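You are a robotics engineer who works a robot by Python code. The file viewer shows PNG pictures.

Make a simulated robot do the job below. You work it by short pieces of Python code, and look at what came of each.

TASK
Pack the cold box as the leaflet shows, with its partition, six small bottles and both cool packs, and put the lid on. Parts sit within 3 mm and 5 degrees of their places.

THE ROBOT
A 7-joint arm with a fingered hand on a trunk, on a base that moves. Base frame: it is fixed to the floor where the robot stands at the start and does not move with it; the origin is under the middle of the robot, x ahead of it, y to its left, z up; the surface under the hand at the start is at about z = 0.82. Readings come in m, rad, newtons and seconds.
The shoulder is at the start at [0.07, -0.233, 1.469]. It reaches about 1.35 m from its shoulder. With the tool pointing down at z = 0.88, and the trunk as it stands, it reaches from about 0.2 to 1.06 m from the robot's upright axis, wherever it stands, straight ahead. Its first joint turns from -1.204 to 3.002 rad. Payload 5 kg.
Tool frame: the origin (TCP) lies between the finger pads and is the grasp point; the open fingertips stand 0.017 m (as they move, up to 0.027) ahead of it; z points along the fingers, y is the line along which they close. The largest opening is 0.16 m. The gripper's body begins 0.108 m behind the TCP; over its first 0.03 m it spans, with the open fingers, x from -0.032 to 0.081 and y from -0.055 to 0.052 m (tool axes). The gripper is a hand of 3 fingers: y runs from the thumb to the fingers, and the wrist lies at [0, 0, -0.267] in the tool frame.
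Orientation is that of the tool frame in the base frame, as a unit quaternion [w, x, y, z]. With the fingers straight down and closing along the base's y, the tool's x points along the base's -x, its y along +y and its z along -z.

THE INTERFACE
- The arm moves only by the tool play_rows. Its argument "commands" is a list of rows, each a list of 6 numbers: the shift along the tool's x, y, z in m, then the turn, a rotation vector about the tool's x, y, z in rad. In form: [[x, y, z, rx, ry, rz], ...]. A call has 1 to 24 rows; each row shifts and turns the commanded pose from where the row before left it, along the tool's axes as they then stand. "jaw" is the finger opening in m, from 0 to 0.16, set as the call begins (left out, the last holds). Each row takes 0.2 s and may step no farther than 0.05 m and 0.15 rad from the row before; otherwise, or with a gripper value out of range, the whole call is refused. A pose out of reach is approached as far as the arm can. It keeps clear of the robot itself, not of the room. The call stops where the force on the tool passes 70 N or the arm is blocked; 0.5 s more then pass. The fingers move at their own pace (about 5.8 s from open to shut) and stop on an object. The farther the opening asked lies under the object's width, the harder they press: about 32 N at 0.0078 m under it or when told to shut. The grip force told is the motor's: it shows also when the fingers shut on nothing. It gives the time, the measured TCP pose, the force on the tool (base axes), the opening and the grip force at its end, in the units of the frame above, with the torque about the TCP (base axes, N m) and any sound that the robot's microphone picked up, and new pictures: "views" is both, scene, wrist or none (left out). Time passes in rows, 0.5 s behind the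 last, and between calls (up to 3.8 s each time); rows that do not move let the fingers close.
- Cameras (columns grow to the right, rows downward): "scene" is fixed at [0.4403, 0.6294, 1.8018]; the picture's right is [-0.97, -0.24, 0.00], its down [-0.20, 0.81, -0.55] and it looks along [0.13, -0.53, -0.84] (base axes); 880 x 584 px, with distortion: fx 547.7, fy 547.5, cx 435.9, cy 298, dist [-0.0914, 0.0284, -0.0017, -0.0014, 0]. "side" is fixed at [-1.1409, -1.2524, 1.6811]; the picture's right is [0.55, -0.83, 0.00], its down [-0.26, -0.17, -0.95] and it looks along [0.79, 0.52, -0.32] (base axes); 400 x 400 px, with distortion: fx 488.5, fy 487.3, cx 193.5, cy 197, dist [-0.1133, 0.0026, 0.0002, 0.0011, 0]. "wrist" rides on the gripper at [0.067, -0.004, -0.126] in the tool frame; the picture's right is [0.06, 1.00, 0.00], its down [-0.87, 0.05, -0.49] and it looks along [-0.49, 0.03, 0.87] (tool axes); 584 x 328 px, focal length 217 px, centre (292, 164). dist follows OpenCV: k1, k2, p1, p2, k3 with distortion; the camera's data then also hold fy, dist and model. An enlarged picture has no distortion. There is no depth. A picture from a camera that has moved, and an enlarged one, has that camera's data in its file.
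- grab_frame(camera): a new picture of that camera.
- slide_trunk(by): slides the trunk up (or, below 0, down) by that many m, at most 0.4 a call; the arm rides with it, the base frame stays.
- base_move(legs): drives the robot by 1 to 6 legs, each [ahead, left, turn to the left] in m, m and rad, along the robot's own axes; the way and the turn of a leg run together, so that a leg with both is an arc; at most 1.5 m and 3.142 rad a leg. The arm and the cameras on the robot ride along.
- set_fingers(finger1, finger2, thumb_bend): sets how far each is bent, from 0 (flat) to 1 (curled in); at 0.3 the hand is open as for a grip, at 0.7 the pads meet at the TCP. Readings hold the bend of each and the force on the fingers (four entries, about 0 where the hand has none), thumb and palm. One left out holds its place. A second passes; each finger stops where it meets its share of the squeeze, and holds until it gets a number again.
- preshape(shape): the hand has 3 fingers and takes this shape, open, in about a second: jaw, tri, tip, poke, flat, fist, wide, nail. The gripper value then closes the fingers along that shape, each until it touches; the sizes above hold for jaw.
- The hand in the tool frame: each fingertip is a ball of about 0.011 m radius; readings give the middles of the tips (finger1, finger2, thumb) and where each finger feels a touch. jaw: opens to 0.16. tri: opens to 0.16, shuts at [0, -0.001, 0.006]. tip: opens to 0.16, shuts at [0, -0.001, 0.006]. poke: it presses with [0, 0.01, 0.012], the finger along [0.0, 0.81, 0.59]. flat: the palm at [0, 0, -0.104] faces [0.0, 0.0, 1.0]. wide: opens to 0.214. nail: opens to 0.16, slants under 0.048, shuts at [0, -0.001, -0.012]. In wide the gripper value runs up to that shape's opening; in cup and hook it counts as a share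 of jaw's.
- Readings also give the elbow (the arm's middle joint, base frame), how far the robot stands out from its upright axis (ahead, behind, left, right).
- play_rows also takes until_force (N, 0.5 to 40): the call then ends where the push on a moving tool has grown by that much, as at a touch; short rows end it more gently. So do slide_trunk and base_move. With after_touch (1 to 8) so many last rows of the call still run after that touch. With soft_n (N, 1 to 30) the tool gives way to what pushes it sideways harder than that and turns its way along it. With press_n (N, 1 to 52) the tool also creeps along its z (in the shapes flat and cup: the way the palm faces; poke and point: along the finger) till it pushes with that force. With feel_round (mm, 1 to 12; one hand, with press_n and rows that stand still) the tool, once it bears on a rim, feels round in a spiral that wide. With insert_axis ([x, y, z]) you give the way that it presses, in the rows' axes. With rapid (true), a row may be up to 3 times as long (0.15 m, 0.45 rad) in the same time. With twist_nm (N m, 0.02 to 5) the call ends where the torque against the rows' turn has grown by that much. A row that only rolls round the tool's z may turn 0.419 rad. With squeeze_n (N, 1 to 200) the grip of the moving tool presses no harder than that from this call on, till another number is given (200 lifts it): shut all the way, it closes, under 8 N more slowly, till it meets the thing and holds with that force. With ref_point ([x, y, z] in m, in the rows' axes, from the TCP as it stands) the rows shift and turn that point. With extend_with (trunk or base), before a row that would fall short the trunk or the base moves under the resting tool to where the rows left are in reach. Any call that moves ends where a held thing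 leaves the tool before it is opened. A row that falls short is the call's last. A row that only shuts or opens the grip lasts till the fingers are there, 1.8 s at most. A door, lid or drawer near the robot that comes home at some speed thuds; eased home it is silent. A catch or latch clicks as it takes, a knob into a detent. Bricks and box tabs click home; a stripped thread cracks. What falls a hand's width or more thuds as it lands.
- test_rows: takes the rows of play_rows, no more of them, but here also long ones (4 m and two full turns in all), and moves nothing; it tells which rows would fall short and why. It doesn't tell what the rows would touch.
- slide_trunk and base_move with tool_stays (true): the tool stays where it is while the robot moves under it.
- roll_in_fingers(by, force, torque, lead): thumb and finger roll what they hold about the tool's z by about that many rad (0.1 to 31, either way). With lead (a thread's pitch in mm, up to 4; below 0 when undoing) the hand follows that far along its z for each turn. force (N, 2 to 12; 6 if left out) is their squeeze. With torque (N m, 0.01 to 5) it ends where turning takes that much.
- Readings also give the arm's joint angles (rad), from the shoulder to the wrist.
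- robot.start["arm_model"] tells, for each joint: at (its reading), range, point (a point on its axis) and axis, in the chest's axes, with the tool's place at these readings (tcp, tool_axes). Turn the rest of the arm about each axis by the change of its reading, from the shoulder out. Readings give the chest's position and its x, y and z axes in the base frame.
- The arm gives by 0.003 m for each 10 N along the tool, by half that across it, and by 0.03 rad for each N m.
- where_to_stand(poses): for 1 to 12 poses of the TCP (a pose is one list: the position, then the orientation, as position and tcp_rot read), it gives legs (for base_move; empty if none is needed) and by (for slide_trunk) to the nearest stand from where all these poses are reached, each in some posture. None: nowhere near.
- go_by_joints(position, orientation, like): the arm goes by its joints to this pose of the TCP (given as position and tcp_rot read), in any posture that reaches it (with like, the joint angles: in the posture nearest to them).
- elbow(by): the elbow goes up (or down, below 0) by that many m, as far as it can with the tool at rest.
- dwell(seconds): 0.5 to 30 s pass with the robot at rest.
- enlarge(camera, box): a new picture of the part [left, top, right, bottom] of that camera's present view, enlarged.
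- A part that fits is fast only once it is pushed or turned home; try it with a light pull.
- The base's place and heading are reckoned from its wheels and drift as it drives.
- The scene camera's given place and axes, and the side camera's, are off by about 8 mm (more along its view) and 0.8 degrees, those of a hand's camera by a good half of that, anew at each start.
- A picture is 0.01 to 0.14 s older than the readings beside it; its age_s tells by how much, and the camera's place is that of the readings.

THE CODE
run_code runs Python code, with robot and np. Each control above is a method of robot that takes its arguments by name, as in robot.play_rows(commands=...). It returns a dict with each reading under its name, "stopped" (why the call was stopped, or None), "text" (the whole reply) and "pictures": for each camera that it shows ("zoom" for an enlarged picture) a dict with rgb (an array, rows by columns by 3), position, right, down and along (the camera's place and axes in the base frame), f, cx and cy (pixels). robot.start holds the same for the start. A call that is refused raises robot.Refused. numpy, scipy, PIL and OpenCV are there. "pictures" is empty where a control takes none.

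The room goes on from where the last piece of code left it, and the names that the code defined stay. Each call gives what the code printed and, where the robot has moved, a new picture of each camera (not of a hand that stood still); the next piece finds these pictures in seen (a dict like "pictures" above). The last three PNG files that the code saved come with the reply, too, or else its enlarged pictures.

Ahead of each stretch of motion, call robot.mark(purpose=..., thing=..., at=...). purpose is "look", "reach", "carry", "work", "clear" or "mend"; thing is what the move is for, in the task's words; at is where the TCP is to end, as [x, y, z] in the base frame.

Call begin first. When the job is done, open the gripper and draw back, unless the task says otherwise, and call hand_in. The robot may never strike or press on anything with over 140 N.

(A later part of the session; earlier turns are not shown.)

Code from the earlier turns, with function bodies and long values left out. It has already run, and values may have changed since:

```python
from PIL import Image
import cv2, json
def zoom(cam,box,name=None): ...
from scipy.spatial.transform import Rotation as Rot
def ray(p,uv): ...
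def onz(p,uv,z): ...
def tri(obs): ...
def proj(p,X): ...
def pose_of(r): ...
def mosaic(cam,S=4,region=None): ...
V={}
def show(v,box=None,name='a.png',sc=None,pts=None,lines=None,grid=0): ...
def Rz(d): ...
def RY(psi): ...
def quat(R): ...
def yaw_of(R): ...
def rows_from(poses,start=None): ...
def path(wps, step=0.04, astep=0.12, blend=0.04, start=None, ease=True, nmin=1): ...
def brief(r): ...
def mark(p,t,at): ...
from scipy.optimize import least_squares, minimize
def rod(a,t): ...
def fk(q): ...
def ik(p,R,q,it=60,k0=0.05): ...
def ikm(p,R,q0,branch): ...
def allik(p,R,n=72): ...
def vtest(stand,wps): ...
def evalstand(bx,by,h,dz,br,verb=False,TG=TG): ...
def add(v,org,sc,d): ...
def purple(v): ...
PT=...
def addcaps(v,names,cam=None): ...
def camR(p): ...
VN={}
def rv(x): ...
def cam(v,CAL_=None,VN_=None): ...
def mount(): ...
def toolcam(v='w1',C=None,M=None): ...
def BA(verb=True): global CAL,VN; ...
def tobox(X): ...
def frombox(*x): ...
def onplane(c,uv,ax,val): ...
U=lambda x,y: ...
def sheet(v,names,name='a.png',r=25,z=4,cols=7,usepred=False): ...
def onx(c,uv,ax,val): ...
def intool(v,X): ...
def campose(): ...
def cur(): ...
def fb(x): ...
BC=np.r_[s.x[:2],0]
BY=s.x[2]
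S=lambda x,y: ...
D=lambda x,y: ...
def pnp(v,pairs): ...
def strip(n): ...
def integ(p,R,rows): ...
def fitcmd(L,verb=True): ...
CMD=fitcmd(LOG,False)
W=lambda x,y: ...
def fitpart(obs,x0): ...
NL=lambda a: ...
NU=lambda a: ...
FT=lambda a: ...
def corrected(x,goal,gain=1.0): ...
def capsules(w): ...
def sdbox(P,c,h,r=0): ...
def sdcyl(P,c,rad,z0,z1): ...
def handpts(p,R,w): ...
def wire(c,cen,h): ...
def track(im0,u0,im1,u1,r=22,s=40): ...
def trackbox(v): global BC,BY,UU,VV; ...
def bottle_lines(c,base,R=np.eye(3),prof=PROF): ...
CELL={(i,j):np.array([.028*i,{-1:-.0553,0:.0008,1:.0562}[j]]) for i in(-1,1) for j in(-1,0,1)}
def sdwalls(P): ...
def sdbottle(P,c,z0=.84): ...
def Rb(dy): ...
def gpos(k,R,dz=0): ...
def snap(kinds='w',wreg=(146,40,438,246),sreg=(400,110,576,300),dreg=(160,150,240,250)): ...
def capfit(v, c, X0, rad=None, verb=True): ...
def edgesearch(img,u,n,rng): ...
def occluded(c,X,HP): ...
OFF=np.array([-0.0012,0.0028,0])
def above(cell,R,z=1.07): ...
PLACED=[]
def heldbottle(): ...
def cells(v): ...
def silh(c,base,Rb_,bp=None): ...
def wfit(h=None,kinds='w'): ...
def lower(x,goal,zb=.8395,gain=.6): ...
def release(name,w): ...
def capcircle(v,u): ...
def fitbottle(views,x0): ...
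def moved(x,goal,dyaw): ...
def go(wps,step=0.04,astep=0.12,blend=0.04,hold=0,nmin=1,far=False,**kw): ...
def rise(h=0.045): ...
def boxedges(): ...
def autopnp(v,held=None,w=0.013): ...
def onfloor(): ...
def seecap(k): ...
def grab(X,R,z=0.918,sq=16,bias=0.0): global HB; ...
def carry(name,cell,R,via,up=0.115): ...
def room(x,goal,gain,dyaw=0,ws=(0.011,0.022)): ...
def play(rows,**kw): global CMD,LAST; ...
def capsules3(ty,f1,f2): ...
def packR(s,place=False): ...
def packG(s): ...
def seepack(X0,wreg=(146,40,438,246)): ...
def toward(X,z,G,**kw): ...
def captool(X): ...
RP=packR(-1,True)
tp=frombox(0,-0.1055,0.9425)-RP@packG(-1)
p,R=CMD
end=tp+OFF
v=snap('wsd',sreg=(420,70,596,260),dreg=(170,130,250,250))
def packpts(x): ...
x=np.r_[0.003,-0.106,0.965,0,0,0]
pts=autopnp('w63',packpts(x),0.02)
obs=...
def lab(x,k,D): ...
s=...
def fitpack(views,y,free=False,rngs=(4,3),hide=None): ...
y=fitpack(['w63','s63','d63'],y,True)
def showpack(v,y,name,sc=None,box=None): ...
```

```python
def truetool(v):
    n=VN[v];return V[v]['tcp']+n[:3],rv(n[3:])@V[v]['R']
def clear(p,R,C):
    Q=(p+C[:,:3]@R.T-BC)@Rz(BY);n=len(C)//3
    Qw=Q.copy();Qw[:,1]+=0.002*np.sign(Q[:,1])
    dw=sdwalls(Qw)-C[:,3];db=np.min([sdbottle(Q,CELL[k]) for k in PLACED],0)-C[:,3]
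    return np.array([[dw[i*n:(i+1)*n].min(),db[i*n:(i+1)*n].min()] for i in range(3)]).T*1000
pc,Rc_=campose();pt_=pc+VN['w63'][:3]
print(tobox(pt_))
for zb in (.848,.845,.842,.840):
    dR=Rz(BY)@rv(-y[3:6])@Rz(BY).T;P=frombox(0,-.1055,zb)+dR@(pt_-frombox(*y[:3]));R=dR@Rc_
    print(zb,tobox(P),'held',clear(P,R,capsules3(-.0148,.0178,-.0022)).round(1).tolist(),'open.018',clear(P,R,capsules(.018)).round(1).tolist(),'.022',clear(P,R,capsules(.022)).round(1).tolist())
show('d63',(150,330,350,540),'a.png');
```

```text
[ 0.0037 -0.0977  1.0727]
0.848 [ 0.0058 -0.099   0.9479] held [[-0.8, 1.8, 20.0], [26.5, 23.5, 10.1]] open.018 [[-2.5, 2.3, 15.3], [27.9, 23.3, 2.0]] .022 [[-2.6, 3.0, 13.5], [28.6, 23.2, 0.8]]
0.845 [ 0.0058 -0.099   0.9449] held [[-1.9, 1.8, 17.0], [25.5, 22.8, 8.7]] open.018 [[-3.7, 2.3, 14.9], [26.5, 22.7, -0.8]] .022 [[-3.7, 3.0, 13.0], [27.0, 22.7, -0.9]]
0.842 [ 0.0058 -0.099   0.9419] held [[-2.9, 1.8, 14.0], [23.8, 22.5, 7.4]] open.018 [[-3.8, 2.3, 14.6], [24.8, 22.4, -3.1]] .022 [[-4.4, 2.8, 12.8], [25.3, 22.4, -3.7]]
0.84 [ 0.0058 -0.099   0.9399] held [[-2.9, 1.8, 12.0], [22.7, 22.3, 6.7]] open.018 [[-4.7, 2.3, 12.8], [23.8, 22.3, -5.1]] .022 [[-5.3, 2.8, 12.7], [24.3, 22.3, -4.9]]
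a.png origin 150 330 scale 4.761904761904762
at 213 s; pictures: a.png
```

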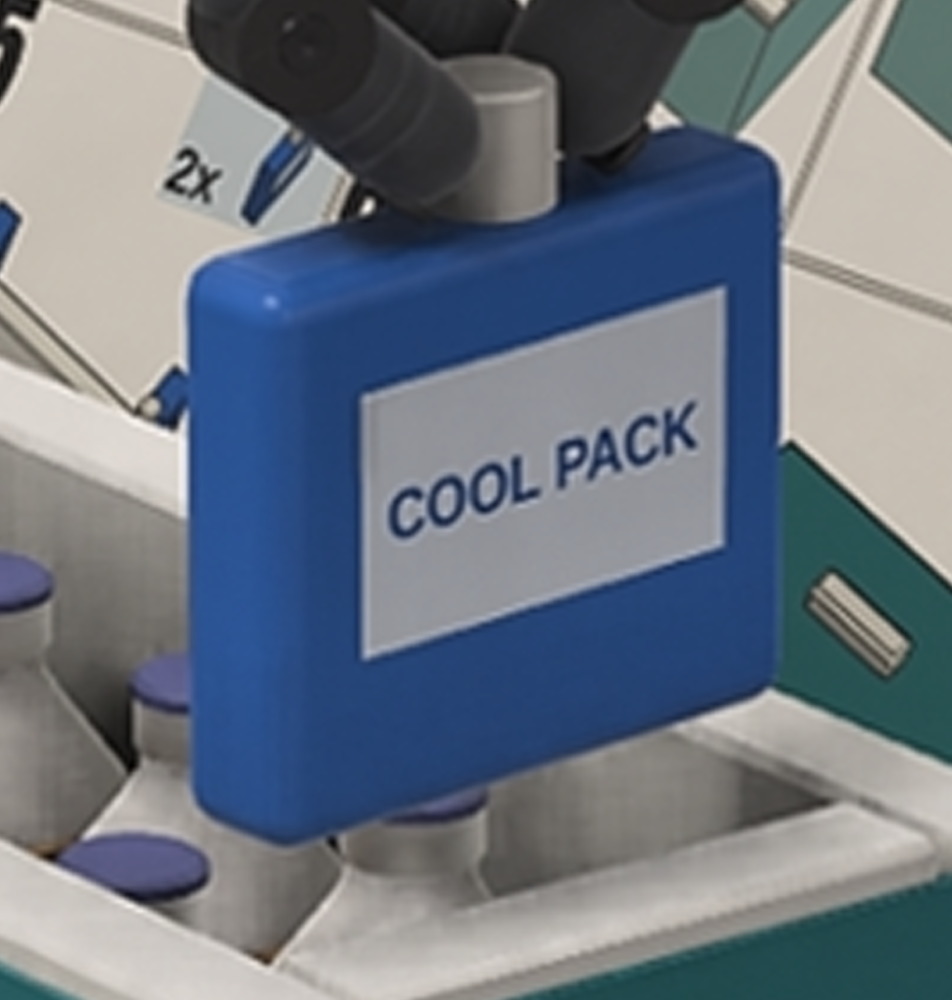

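```python
def packclear(x,sd):
    # rounded box r=.005
    G=np.array([[a,b,c] for a in(-.042,.042) for b in(-.0065,.0065) for c in np.linspace(.005,.079,38)])
    Q=x[:3]+G@rv(x[3:6]).T
    wall=(0.120-np.abs(Q[:,1])).min()-.005;rib=sdbox(Q,(0,sd*.087,.875),(.055,.005,.035)).min()-.005
    return np.array([wall,rib])*1000
def handat(x):
    dR=Rz(BY)@rv(x[3:6])@rv(y[3:6]).T@Rz(BY).T;return frombox(*x[:3])+dR@(pt_-frombox(*y[:3])),dR@Rc_
C=capsules3(-.0148,.0178,-.0022)
for zb in (.841,.845):
  res=[]
  for vv in np.arange(-.108,-.1034,.0005):
    for tu in np.arange(-3.5,.1,.5):
        for yaw in np.arange(0,3.1,.5):
            x=np.r_[0,vv,zb,np.radians([tu,-1,yaw])];pk=packclear(x,-1)
            if pk.min()<0: continue
            h=clear(*handat(x),C);res.append((min(pk.min(),h.min()+1),vv,tu,yaw,pk.round(1),h.round(1).tolist()))
  res.sort(key=lambda r:-r[0])
  for r_ in res[:6]: print(zb,r_)
```

```text
0.841 (np.float64(0.8901733950897128), np.float64(-0.1075), np.float64(-2.5), np.float64(0.0), array([1.2, 1. ]), [[-0.1, 3.9, 12.2], [21.8, 20.4, 3.7]])
0.841 (np.float64(0.7513882652041602), np.float64(-0.108), np.float64(-3.0), np.float64(0.0), array([0.8, 0.9]), [[0.3, 3.9, 12.0], [21.5, 19.9, 3.5]])
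0.841 (np.float64(0.7397342424112678), np.float64(-0.107), np.float64(-2.0), np.float64(0.5), array([1.3, 0.7]), [[-0.2, 3.4, 12.4], [22.0, 21.2, 3.7]])
0.841 (np.float64(0.631585591549958), np.float64(-0.1075), np.float64(-2.5), np.float64(0.5), array([0.8, 0.6]), [[0.2, 3.8, 12.2], [21.7, 20.7, 3.4]])
0.841 (np.float64(0.601609956408353), np.float64(-0.1065), np.float64(-2.0), np.float64(0.0), array([2.2, 0.6]), [[-0.1, 4.0, 12.4], [21.7, 20.4, 3.7]])
0.841 (np.float64(0.49329552183761605), np.float64(-0.107), np.float64(-2.5), np.float64(0.0), array([1.7, 0.5]), [[0.4, 3.9, 12.2], [21.4, 19.9, 3.5]])
0.845 (np.float64(1.2395385302245987), np.float64(-0.107), np.float64(-2.0), np.float64(0.0), array([1.7, 1.2]), [[0.3, 3.6, 16.4], [24.5, 21.2, 5.8]])
0.845 (np.float64(1.1666458279053016), np.float64(-0.1075), np.float64(-2.5), np.float64(0.0), array([1.2, 1.2]), [[0.5, 3.9, 16.2], [24.2, 20.8, 5.5]])
0.845 (np.float64(0.9532035311060347), np.float64(-0.1065), np.float64(-1.5), np.float64(0.5), array([1.8, 1. ]), [[0.1, 3.1, 16.6], [24.7, 21.9, 5.8]])
0.845 (np.float64(0.8908526229356355), np.float64(-0.107), np.float64(-1.5), np.float64(1.0), array([0.9, 1.1]), [[-0.1, 2.5, 16.6], [24.9, 22.8, 5.8]])
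0.845 (np.float64(0.8788387161209202), np.float64(-0.107), np.float64(-2.0), np.float64(0.5), array([1.3, 0.9]), [[0.4, 3.4, 16.4], [24.4, 21.6, 5.5]])
0.845 (np.float64(0.8730377725990421), np.float64(-0.1055), np.float64(-1.0), np.float64(0.0), array([3.1, 0.9]), [[-0.1, 3.4, 16.8], [24.7, 21.5, 6.1]])
at 213 s; pictures: none, as the robot has not moved
```

```python
def packgoal(y,u,v,z,tu=0,tv=0,yaw=0):
    p,R=cur();dR=Rz(BY)@rv(np.radians([tu,tv,yaw]))@rv(y[3:6]).T@Rz(BY).T
    return frombox(u,v,z)+dR@(p-frombox(*y[:3])),dR@R
y0=y.copy();P0=campose()
r=go([packgoal(y,0,-.1052,.960,-.3,-.7,0.3),packgoal(y,0,-.1062,.915,-.7,-.5,0),packgoal(y,0,-.1065,.868,-1.2,-.5,0)],step=0.006,blend=0.003,until_force=3.0)
def predict(y,P0):
    p,R=campose();dR=R@P0[1].T;X=tobox(p+dR@(frombox(*y[:3])-P0[0]));return np.r_[X,Rot.from_matrix(Rz(BY).T@dR@Rz(BY)@rv(y[3:6])).as_rotvec(),y[6:]]
y=predict(y0,P0);print('pred',y[:3],np.degrees(y[3:6]))
v=snap('wsd',sreg=(420,90,596,280));print(v)
pts=autopnp(v[0],packpts(y),0.02)
showpack(v[0],y,'a.png',1);showpack(v[1],y,'b.png');showpack(v[2],y,'c.png')
```

```text
t 218.1 pos [ 0.5003 -0.2816  0.9683] yaw 49.29 z-axis [-0.0668 -0.0461 -0.9967] F [0.0, -1.2, -1.9] T [0.02, -0.01, 0.0] w 0.0061 gf 20.3 stop None
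   tips [[0.0145, 0.0178, 0.0058], [-0.0155, -0.0022, 0.0017], [0.0002, -0.0148, 0.0035]] ff [13.4, 0.0, 0.0, 0.0, 14.6, 0.0] q [0.185, 2.227, -1.883, 1.869, -0.012, 0.351, -0.106]
   > touch: [[0.0108, 0.011, 0.0062], -, [0.0029, -0.0066, 0.0047]]
   > joints allow a turn about the tool's z of: [3.491, -3.142]
   mean pose [ 0.5002 -0.2821  0.9687] box [ 0.0043 -0.0967  0.9687] yaw 49.24 [-0.0668 -0.0446 -0.9968] off cmd mm [ 0.8 -1.1 -0.6]
pred [-0.0004 -0.1071  0.868 ] [-1.0524 -0.488  -0.2891]
['w64', 's64', 'd64']
autopnp [ 0.0013 -0.0023 -0.0028] [ 0.     -0.     -0.0001] 12 med 0.16
a.png origin 0 0 scale 1
b.png origin 0 0 scale 1.0526315789473684
c.png origin 0 0 scale 1.6666666666666667
at 218 s; pictures: scene, wrist, side, a.png, b.png, c.png
```

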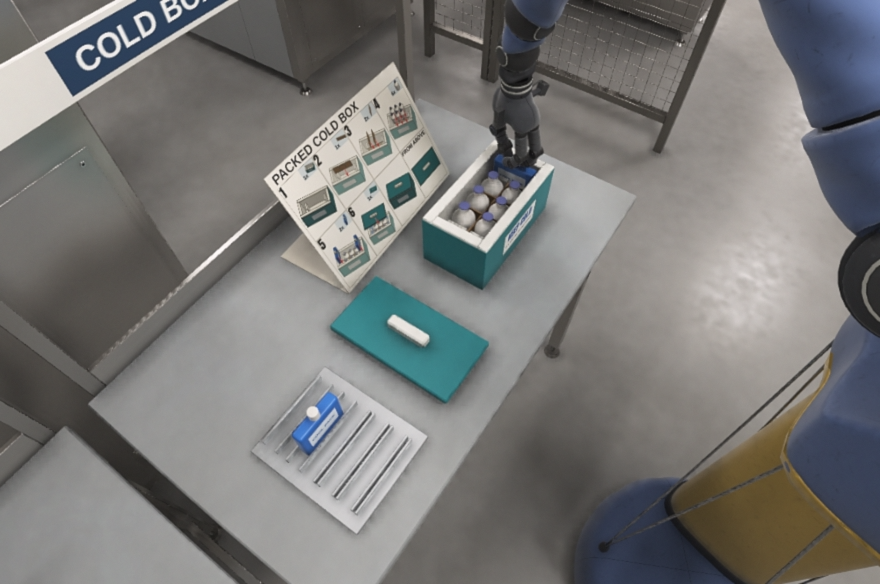

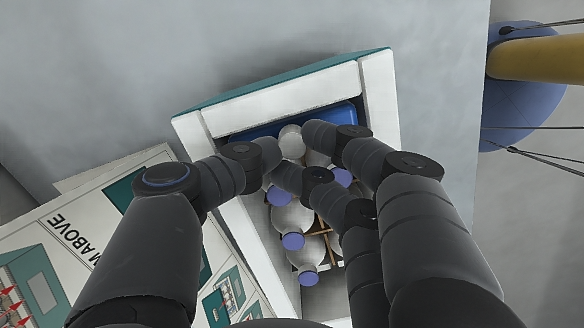

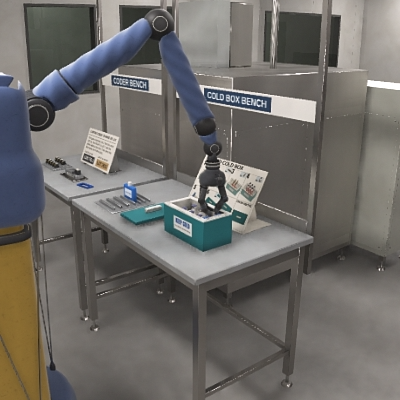

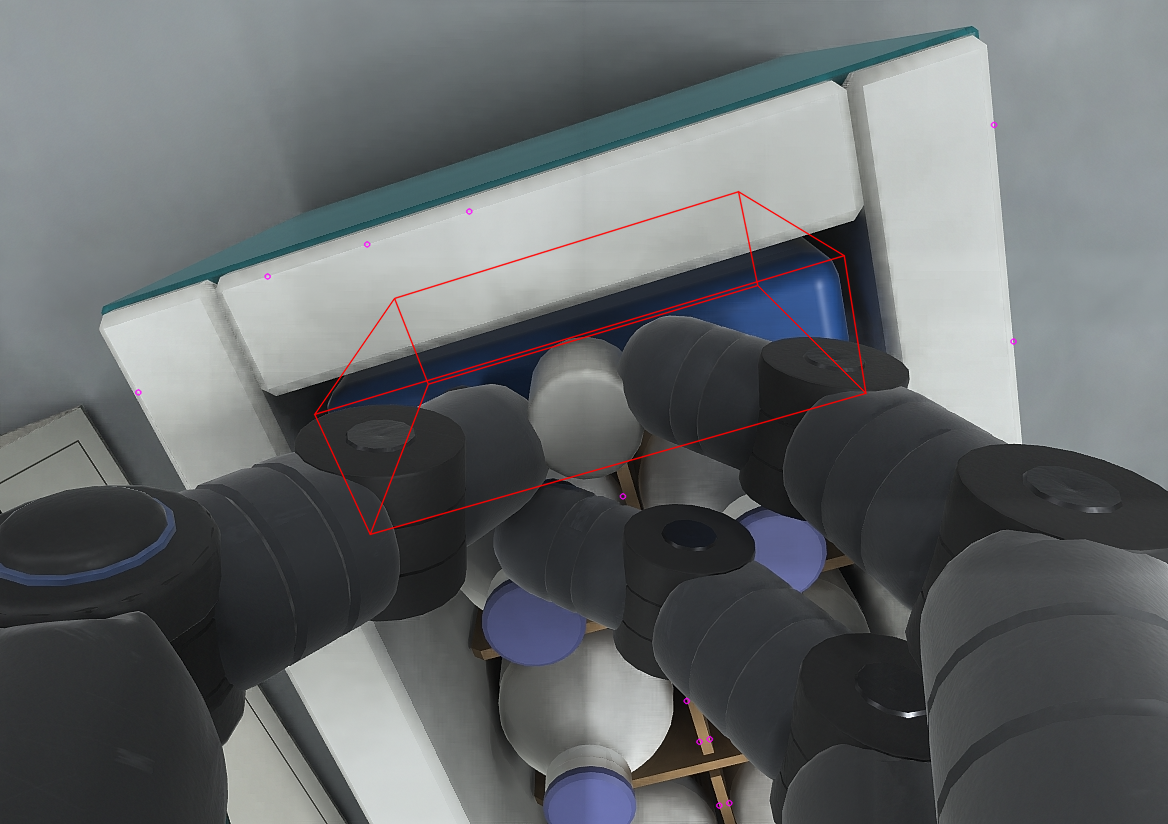

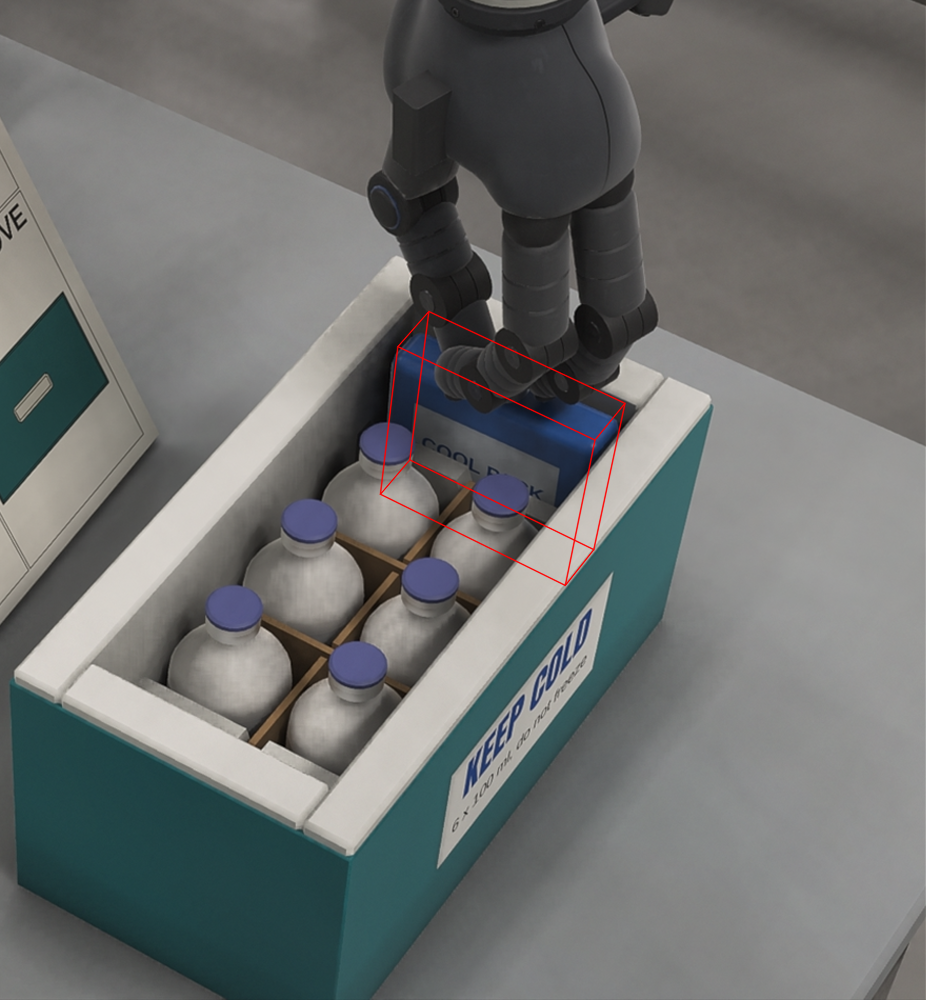

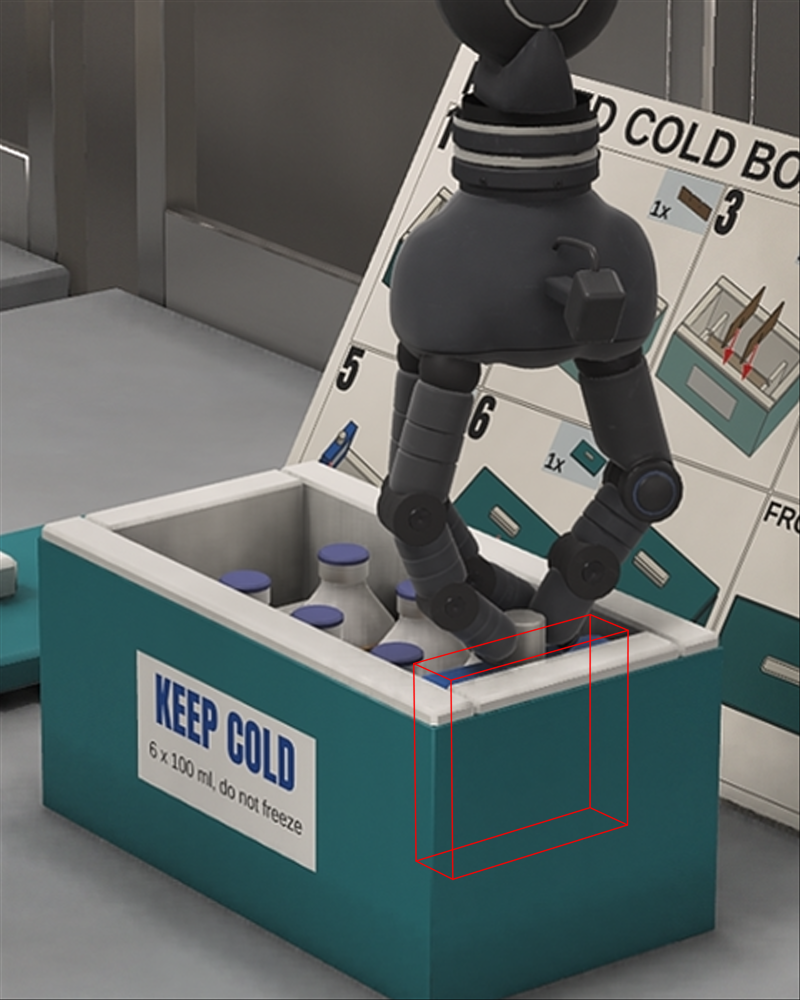

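```python
ys=fitpack(['s64'],y)
c=cam('s64');print([ (proj(c,lab(ys,k,ys[6:]))-proj(c,lab(y,k,y[6:]))).round(1) for k in [(1,1,1),(-1,1,1)]])
for k in [(1,1,1),(-1,1,1)]:
    X=tobox(lab(y,k,y[6:]));print(X,onplane(c,proj(c,lab(ys,k,ys[6:])),1,X[1]))
VN['w64']=VN['w63'].copy();c=cam('w64')
for uv in [(103,307),(974,27),(273,395),(857,221),(830,80),(232,277)]: print(uv,onplane(c,uv,2,.952),onplane(c,uv,2,.954))
c=cam('w63')
for uv in [(273,203),(815,62),(380,265),(742,173)]: print(uv,onplane(c,uv,2,.952),onplane(c,uv,2,.954))
```

```text
pack base [-0.0008 -0.1066  0.8671] rot [-1.38  0.71  0.27] D [0.0349 0.0117 0.0201] {'s64': (18, 0.01)}
[array([-3.3,  3.8]), array([-2.3,  0.5])]
[ 0.0341 -0.0945  0.9322] [ 0.0354 -0.0945  0.9291]
[-0.0358 -0.0941  0.9316] [-0.0348 -0.0941  0.9307]
(103, 307) [ 0.0737 -0.1444  0.952 ] [ 0.0725 -0.1446  0.954 ]
(974, 27) [-0.0756 -0.1441  0.952 ] [-0.0748 -0.1442  0.954 ]
(273, 395) [ 0.0528 -0.1214  0.952 ] [ 0.052  -0.1218  0.954 ]
(857, 221) [-0.0536 -0.1206  0.952 ] [-0.053 -0.121  0.954]
(830, 80) [-0.0529 -0.1432  0.952 ] [-0.0523 -0.1433  0.954 ]
(232, 277) [ 0.0504 -0.1426  0.952 ] [ 0.0495 -0.1428  0.954 ]
(273, 203) [ 0.0763 -0.1426  0.952 ] [ 0.0756 -0.1428  0.954 ]
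(815, 62) [-0.0755 -0.1427  0.952 ] [-0.075  -0.1428  0.954 ]
(380, 265) [ 0.0531 -0.1195  0.952 ] [ 0.0526 -0.1198  0.954 ]
(742, 173) [-0.0525 -0.1199  0.952 ] [-0.0522 -0.1201  0.954 ]
at 218 s; pictures: none, as the robot has not moved
```

```python
y[0]+=.0009;y[1]+=.001;y0=y.copy();P0=campose()
r=go([packgoal(y,0,-.1063,.858,-1.7,-.4,0.2),packgoal(y,0,-.1066,.8385,-1.8,-.4,0.2)],step=0.004,blend=0.003,until_force=2.5)
print(r['text'])
y=predict(y0,P0);print('pred',y[:3],np.degrees(y[3:6]))
v=snap('ws',sreg=(420,90,596,280));print(v);VN[v[0]]=VN['w63'].copy();pts=[]
showpack(v[0],y,'a.png',1);showpack(v[1],y,'b.png')
```

```text
t 220.3 pos [ 0.5008 -0.2807  0.9462] yaw 49.80 z-axis [-0.0713 -0.0552 -0.9959] F [0.3, -1.9, -1.6] T [-0.02, 0.02, 0.02] w 0.0061 gf 19.9 stop stopped in row 8: the force on the tool changed by as much as was asked; the commanded pose now lies on the row's line, as far along as the tool got
   tips [[0.0145, 0.0178, 0.0058], [-0.0155, -0.0022, 0.0017], [0.0002, -0.0148, 0.0035]] ff [14.2, 0.0, 0.0, 0.0, 14.8, 0.1] q [0.183, 2.189, -1.88, 1.859, -0.021, 0.321, -0.105]
   > touch: [[0.0123, 0.0108, 0.0065], -, [0.0035, -0.0071, 0.0048]]
   > joints allow a turn about the tool's z of: [3.491, -3.142]
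   > stopped in row 8: the force on the tool changed by as much as was asked; the commanded pose now lies on the row's line, as far along as the tool got
   mean pose [ 0.5008 -0.2805  0.946 ] box [ 0.0043 -0.095   0.946 ] yaw 49.75 [-0.0719 -0.0555 -0.9959] off cmd mm [1.  0.1 6.6]
clock: 220.3
position: [0.5008, -0.2807, 0.9462]
tcp_rot: [-0.044, -0.421, 0.906, -0.01]
contact_force: [0.3, -1.9, -1.6]
torque: [-0.02, 0.02, 0.02]
gripper_width: 0.0061
grasp_force: 19.9
shape: jaw
bend: [0.67, 0.75, 0.68]
finger forces: [14.2, 0.0, 0.0, 0.0, 14.8, 0.1]
fingertips: [[0.0145, 0.0178, 0.0058], [-0.0155, -0.0022, 0.0017], [0.0002, -0.0148, 0.0035]]
touch: [[0.0123, 0.0108, 0.0065], -, [0.0035, -0.0071, 0.0048]]
joint angles: [0.183, 2.189, -1.88, 1.859, -0.021, 0.321, -0.105]
elbow: [0.4003, -0.092, 1.6976]
joints allow a turn about the tool's z of: [3.491, -3.142]
trunk travel left (down, up): [-0.799, 0.141]
robot x, y, heading: [-0.1789, 0.3208, 0.95]
stands out: [0.28, 0.28, 0.28, 0.977]
chest position: [-0.1726, 0.3117, 1.4073]
chest axes: [[0.5837, 0.812, 0.0002], [-0.812, 0.5837, 0.007], [0.0055, -0.0042, 1.0]]
stopped in row 8: the force on the tool changed by as much as was asked; the commanded pose now lies on the row's line, as far along as the tool got
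pred [ 0.0003 -0.1051  0.8449] [-1.8191 -0.3971  0.2305]
['w65', 's65']
a.png origin 0 0 scale 1
b.png origin 0 0 scale 1.0526315789473684
at 220 s; pictures: scene, wrist, side, a.png, b.png
```

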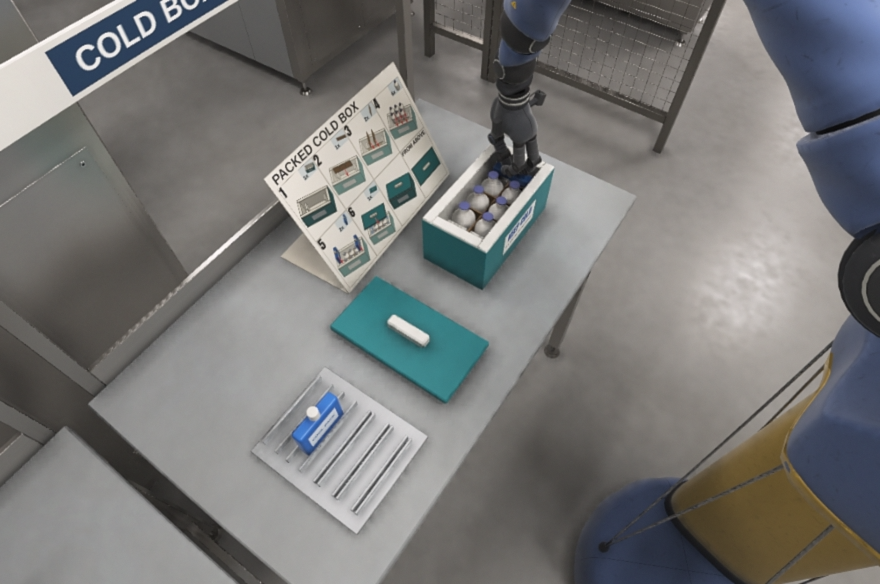

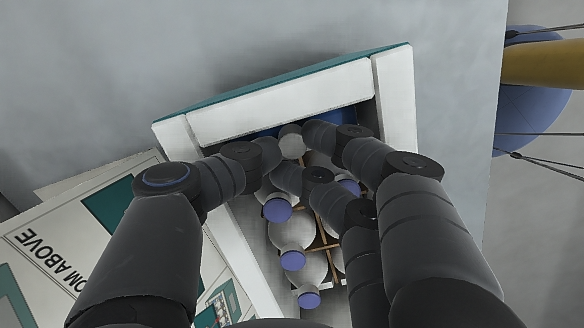

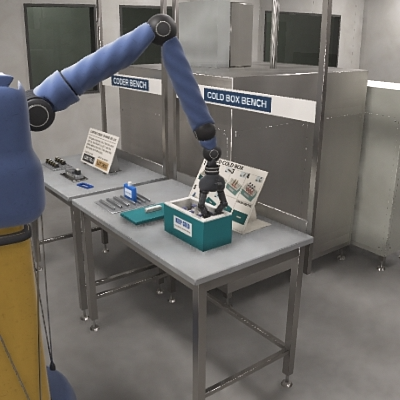

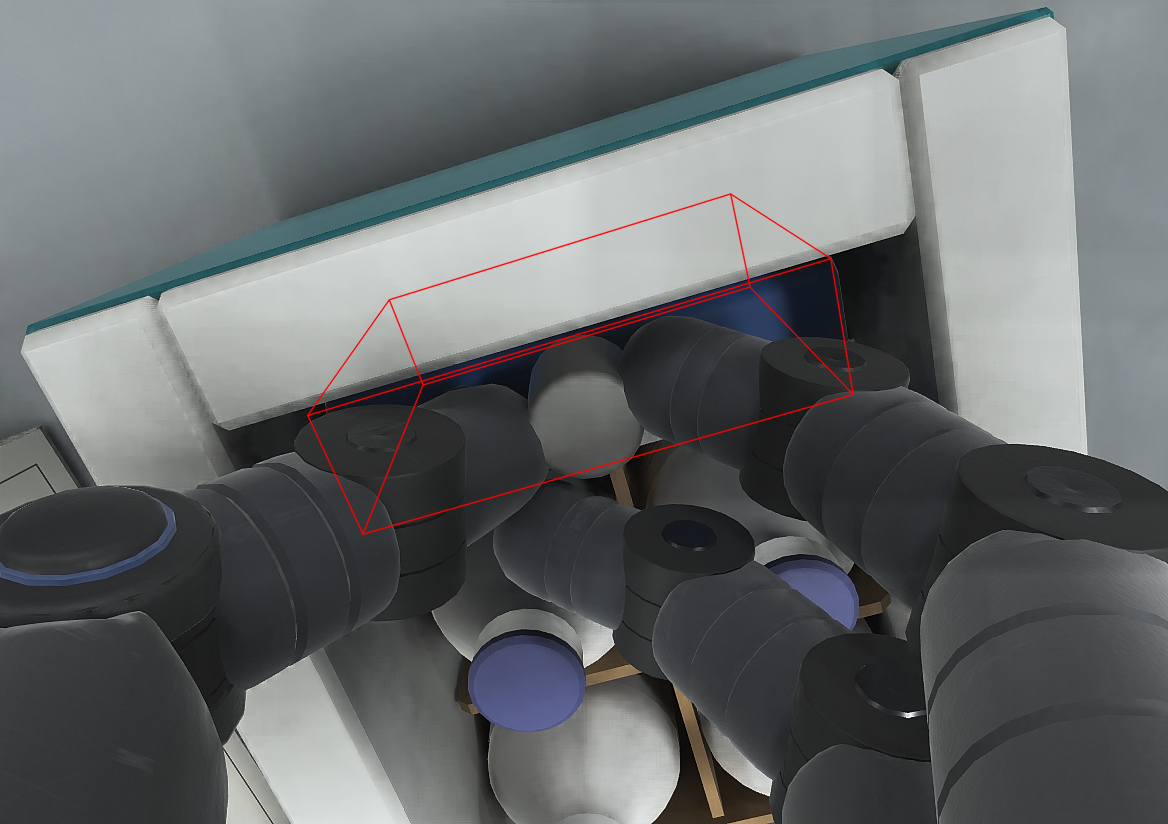

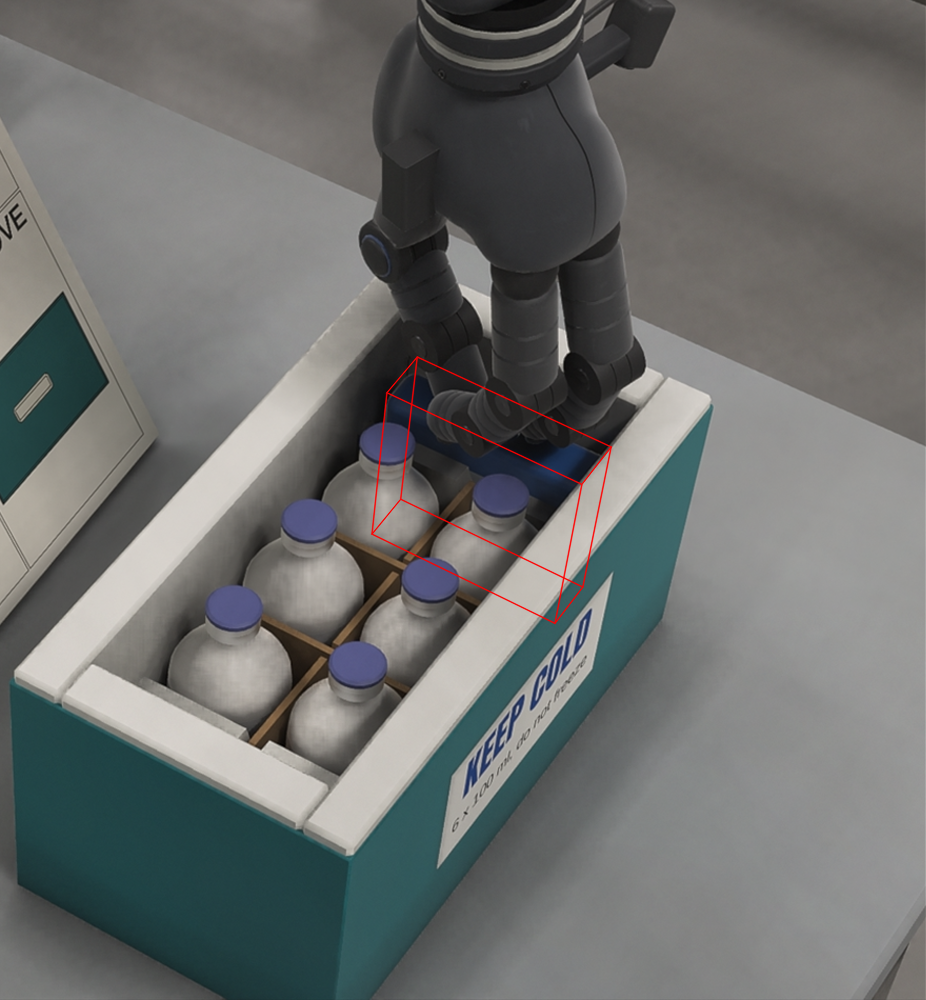

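```python
trackbox('s65')
y63=fitpack(['w63','s63','d63'],np.r_[0.0001,-0.1045,0.9726,np.radians([0,-1,3]),y[6:]])
# silhouette fit of a rounded box
def sil(c,yy,D,ax,s1,s2,t):
    h=np.array([D[0],.0115,(D[2]-D[1])/2])-D[3];cen=np.array([0,0,(D[1]+D[2])/2]);k=np.roll([t,s1,s2],ax);Rb=Rz(BY)@rv(yy[3:6])
    X=frombox(*yy[:3])+Rb@(cen+k*h);d=Rb[:,ax];n=np.cross(d,X-c['position']);n/=np.linalg.norm(n);o=Rb@np.roll([0,s1,s2],ax);n*=np.sign(n@o)
    nb=np.roll(Rb.T@n,-ax);ok=nb[1]*s1>=0 and nb[2]*s2>=0
    return X+D[3]*n,n,ok
D=np.array([.047,0,.083,.005])
for rng in(5,3):
    E=[]
    for v in('s63','d63','w63'):
        c=cam(v);img=V[v]['rgb'].astype(np.float32)
        for ax in range(3):
            for s1 in(-1,1):
                for s2 in(-1,1):
                    for t in np.linspace(-.9,.9,12 if ax!=1 else 4):
                        X,n,ok=sil(c,y63,D,ax,s1,s2,t)
                        if not ok: continue
                        u=proj(c,X);nn=proj(c,X+.001*n)-u;nn/=np.linalg.norm(nn);e=edgesearch(img,u,nn,rng)
                        if e is None: continue
                        q=img[int(e[0][1]-4*nn[1]),int(e[0][0]-4*nn[0])]
                        if q[2]>q[0]+25: E.append((c,(ax,s1,s2,t),nn,e[0]))
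    s=least_squares(lambda D:[(proj(c,sil(c,y63,D,*a)[0])-u)@n for c,a,n,u in E],D,x_scale=1e-3,loss='cauchy');D=s.x
print(D,len(E),np.median(np.abs(s.fun)))
PD=D
c=cam('w65')
for uv in [(26,326),(1049,8),(226,429),(907,233)]: print(uv,onplane(c,uv,2,.952),onplane(c,uv,2,.950))
a=V['s64']['rgb'][330:680,130:560];b=V['s65']['rgb'][330:680,130:560]
Image.fromarray(cv2.resize(np.concatenate([a,b,(128+2*(a.astype(int)-b)).clip(0,255).astype(np.uint8)],1),None,fx=1.3,fy=1.3)).save('a.png')
```

```text
box [  0.5299  -0.1899 -20.3949] moved [ 1.3 -0.8] 0.25 ['bFL', 'bFR', 'bBL', 'kTL', 'kTR', 'kBL', 'kBR'] 0.4
pack base [ 0.0001 -0.1045  0.9726] rot [ 0.01 -0.99  3.04] D [0.0349 0.0117 0.0201] {'w63': (38, 0.12), 's63': (38, 0.25), 'd63': (38, 0.08)}
[ 0.0481 -0.0024  0.082   0.0041] 76 0.3621415045995491
(26, 326) [ 0.0733 -0.1436  0.952 ] [ 0.0746 -0.1435  0.95  ]
(1049, 8) [-0.0754 -0.1431  0.952 ] [-0.0764 -0.143   0.95  ]
(226, 429) [ 0.0525 -0.1206  0.952 ] [ 0.0534 -0.1201  0.95  ]
(907, 233) [-0.0537 -0.1199  0.952 ] [-0.0544 -0.1194  0.95  ]
at 220 s; pictures: a.png
```

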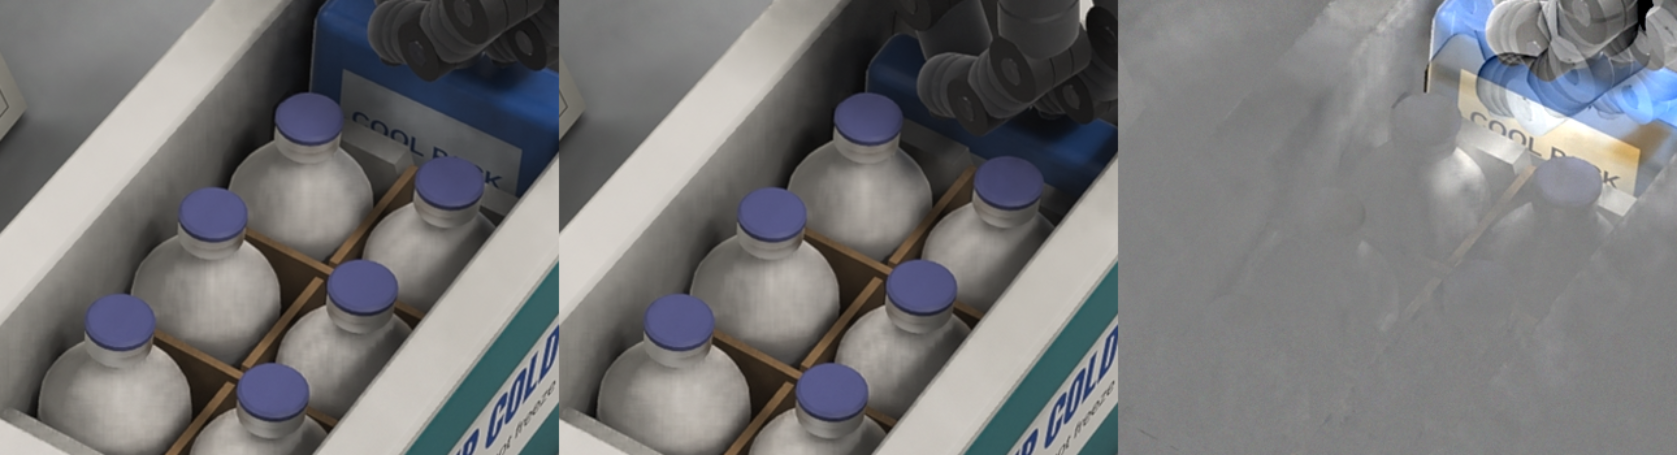

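```python
p,R=cur();mark('clear','cool pack',p+[0,0,.06])
LAST=robot.set_fingers(finger1=0.64,thumb_bend=0.665);print(LAST['text'])
v=snap('w');show(v[0],sc=1)
```

```text
clock: 221.4
position: [0.5008, -0.279, 0.9467]
tcp_rot: [-0.044, -0.421, 0.906, -0.01]
contact_force: [-0.3, -0.2, 0.2]
mean force: [-0.15, -0.26, -0.47]
torque: [-0.01, 0.0, 0.0]
gripper_width: 0.0312
grasp_force: 0.1
shape: fingers
bend: [0.64, 0.76, 0.66]
finger forces: [0.1, 0.1, 0.0, 0.1, 0.0, 0.0]
fingertips: [[0.0148, 0.0226, 0.0055], [-0.0153, -0.005, 0.0001], [0.0006, -0.0206, 0.0051]]
joint angles: [0.183, 2.187, -1.878, 1.859, -0.021, 0.321, -0.105]
elbow: [0.4003, -0.092, 1.6976]
trunk travel left (down, up): [-0.799, 0.141]
robot x, y, heading: [-0.1789, 0.3208, 0.95]
stands out: [0.28, 0.28, 0.28, 0.979]
chest position: [-0.1727, 0.3121, 1.4074]
chest axes: [[0.5836, 0.812, 0.0001], [-0.812, 0.5836, 0.0068], [0.0054, -0.004, 1.0]]
a.png origin 0 0 scale 1
at 221 s; pictures: scene, wrist, side, a.png
```

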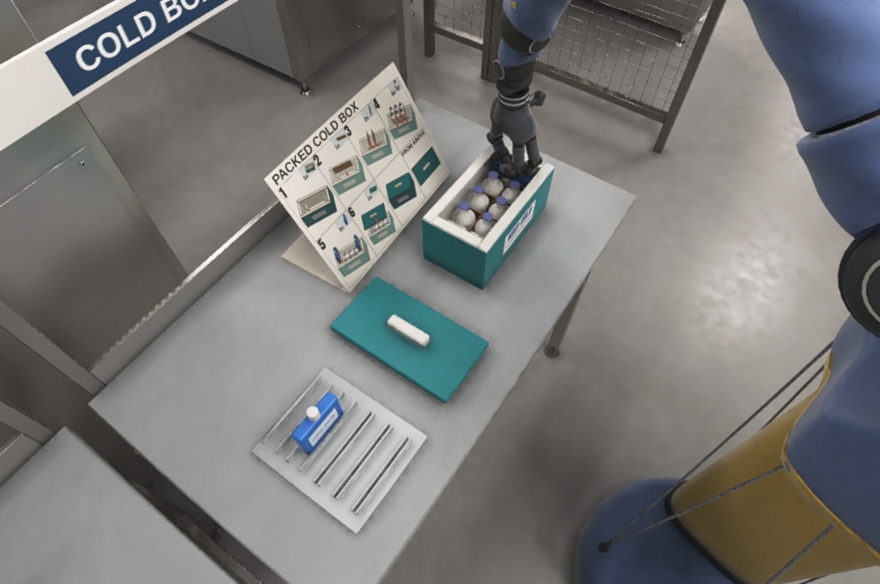

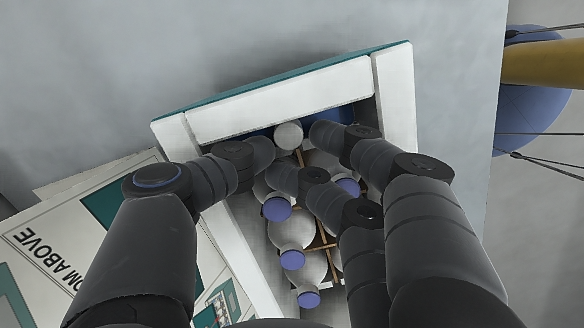

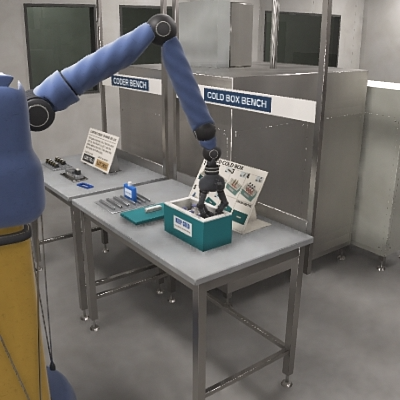

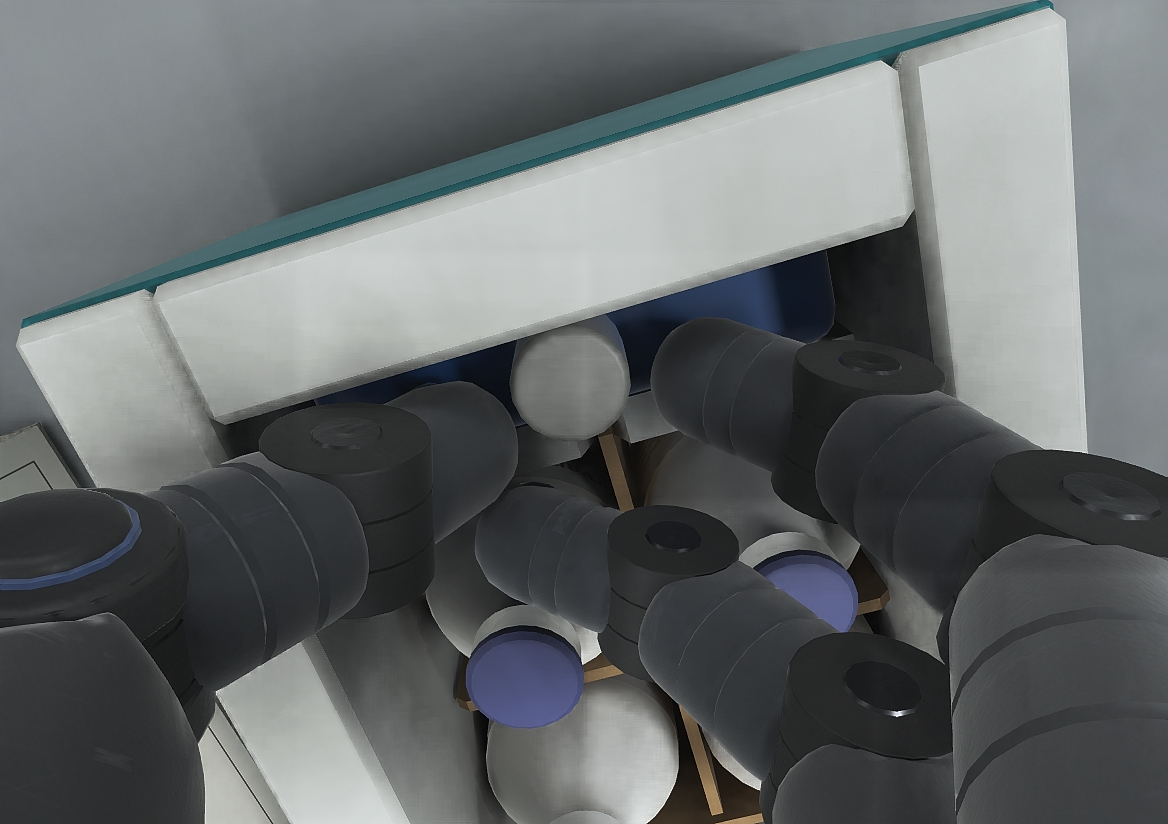

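```python
vw=v[0]
c=pnp(vw,[((.0759,-.1426,.952),(22,320)),((-.0759,-.1426,.952),(1048,0)),((.0528,-.1197,.952),(224,423)),((-.0528,-.1197,.952),(905,226))])
cap=[(512,385),(570,440),(628,385),(530,424),(610,427),(570,328),(530,342),(612,345)]
for z in(.940,.942,.944):
    Q=np.array([onplane(c,u,2,z) for u in cap])[:,:2];s=least_squares(lambda a:np.linalg.norm(Q-a[:2],axis=1)-a[2],[*Q.mean(0),.01]);print(z,s.x)
print(onplane(c,(832,280),2,.921),onplane(c,(317,403),2,.921))
```

```text
pnp [ 0.0003 -0.0004  0.0002] [-0.0028  0.0002  0.0014] [-3.5  2.5  3.3  0.8  5.2 -2.3 -5.  -1.1]
0.94 [ 0.0009 -0.1065  0.0099]
0.942 [ 0.0007 -0.1071  0.0098]
0.944 [ 0.0005 -0.1077  0.0096]
[-0.0495 -0.1067  0.921 ] [ 0.0502 -0.1115  0.921 ]
at 221 s; pictures: none, as the robot has not moved
```

```python
v=snap('sd',sreg=(250,350,426,467),dreg=(100,160,167,227));print(v)
def fitlabel(views,y,rngs=(8,4,3)):
    y=y.copy();y0=y.copy()
    for rng in rngs:
        E=[]
        for v in views:
            c=cam(v);img=V[v]['rgb'].astype(np.float32);sv=np.sign((rv(y[3:6]).T@(tobox(c['position'])-y[:3]))[1])
            K=[((t,sv,s_),(1,0,0)) for t in np.linspace(-.88,.88,12) for s_ in(-1,1)]+[((s_,sv,t),(0,0,1)) for t in np.linspace(-.75,.75,7) for s_ in(-1,1)]
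            for k,d in K:
                X=lab(y,k,y[6:]);u=proj(c,X);t=proj(c,lab(y,np.array(k)+.02*np.array(d),y[6:]))-u;t/=np.linalg.norm(t);n=np.array([-t[1],t[0]]);e=edgesearch(img,u,n,rng)
                if e is not None: E.append((c,k,n,e[0],v))
        full=lambda a:np.r_[a[:3],0,0,a[3],y0[6:]]
        s=least_squares(lambda a:[(proj(c,lab(full(a),k,y0[6:]))-u)@n for c,k,n,u,v in E],y[[0,1,2,5]],x_scale=1e-3,loss='soft_l1');y=full(s.x)
    print(y[:3],frombox(*y[:3]),'yaw',np.degrees(y[5])+BY,len(E),np.median(np.abs(s.fun)));return y
y2=fitlabel(v,np.r_[tobox(PT['pc2'])[:2],.829,0,0,np.pi/2,y[6:]]);print(PT['pc2'])
showpack(v[0],y2,'a.png');showpack(v[1],y2,'b.png')
# wrist silhouettes
def fitsil(v,yy,rngs=(10,5,3)):
    c=cam(v);img=V[v]['rgb'].astype(np.float32);yy=yy.copy()
    for rng in rngs:
        E=[]
        for ax in range(3):
            for s1 in(-1,1):
                for s2 in(-1,1):
                    for t in np.linspace(-.9,.9,16 if ax!=1 else 5):
                        X,n,ok=sil(c,yy,PD,ax,s1,s2,t)
                        if not ok: continue
                        u=proj(c,X);nn=proj(c,X+.001*n)-u;nn/=np.linalg.norm(nn);e=edgesearch(img,u,nn,rng)
                        if e is None: continue
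                        try: q=img[int(e[0][1]-4*nn[1]),int(e[0][0]-4*nn[0])];q2=img[int(e[0][1]+4*nn[1]),int(e[0][0]+4*nn[0])]
                        except IndexError: continue
                        if q[2]>q[0]+35 and q2[2]<q2[0]+30: E.append(((ax,s1,s2,t),nn,e[0]))
        full=lambda a:np.r_[a[:3],0,0,a[3],yy[6:]]
        s=least_squares(lambda a:[(proj(c,sil(c,full(a),PD,*k)[0])-u)@n for k,n,u in E],yy[[0,1,2,5]],x_scale=1e-3,loss='soft_l1');yy=full(s.x)
    print(v,frombox(*yy[:3]),'yaw',np.degrees(yy[5])+BY,len(E),np.median(np.abs(s.fun)));return yy
yw=fitsil('w61',y2);showpack('w61',yw,'c.png',0.7)
```

```text
['s67', 'd67']
[-0.004   0.5776  0.8297] [0.7274 0.3529 0.8297] yaw 69.28740155405954 76 0.22939397270588952
[0.7282 0.3527 0.9298]
a.png origin 0 0 scale 1.5909090909090908
b.png origin 0 0 scale 2.487562189054726
w61 [0.7296 0.3539 0.834 ] yaw 69.20618035962868 40 0.3086624324604029
c.png origin 0 0 scale 0.7
at 221 s; pictures: a.png, b.png, c.png
```

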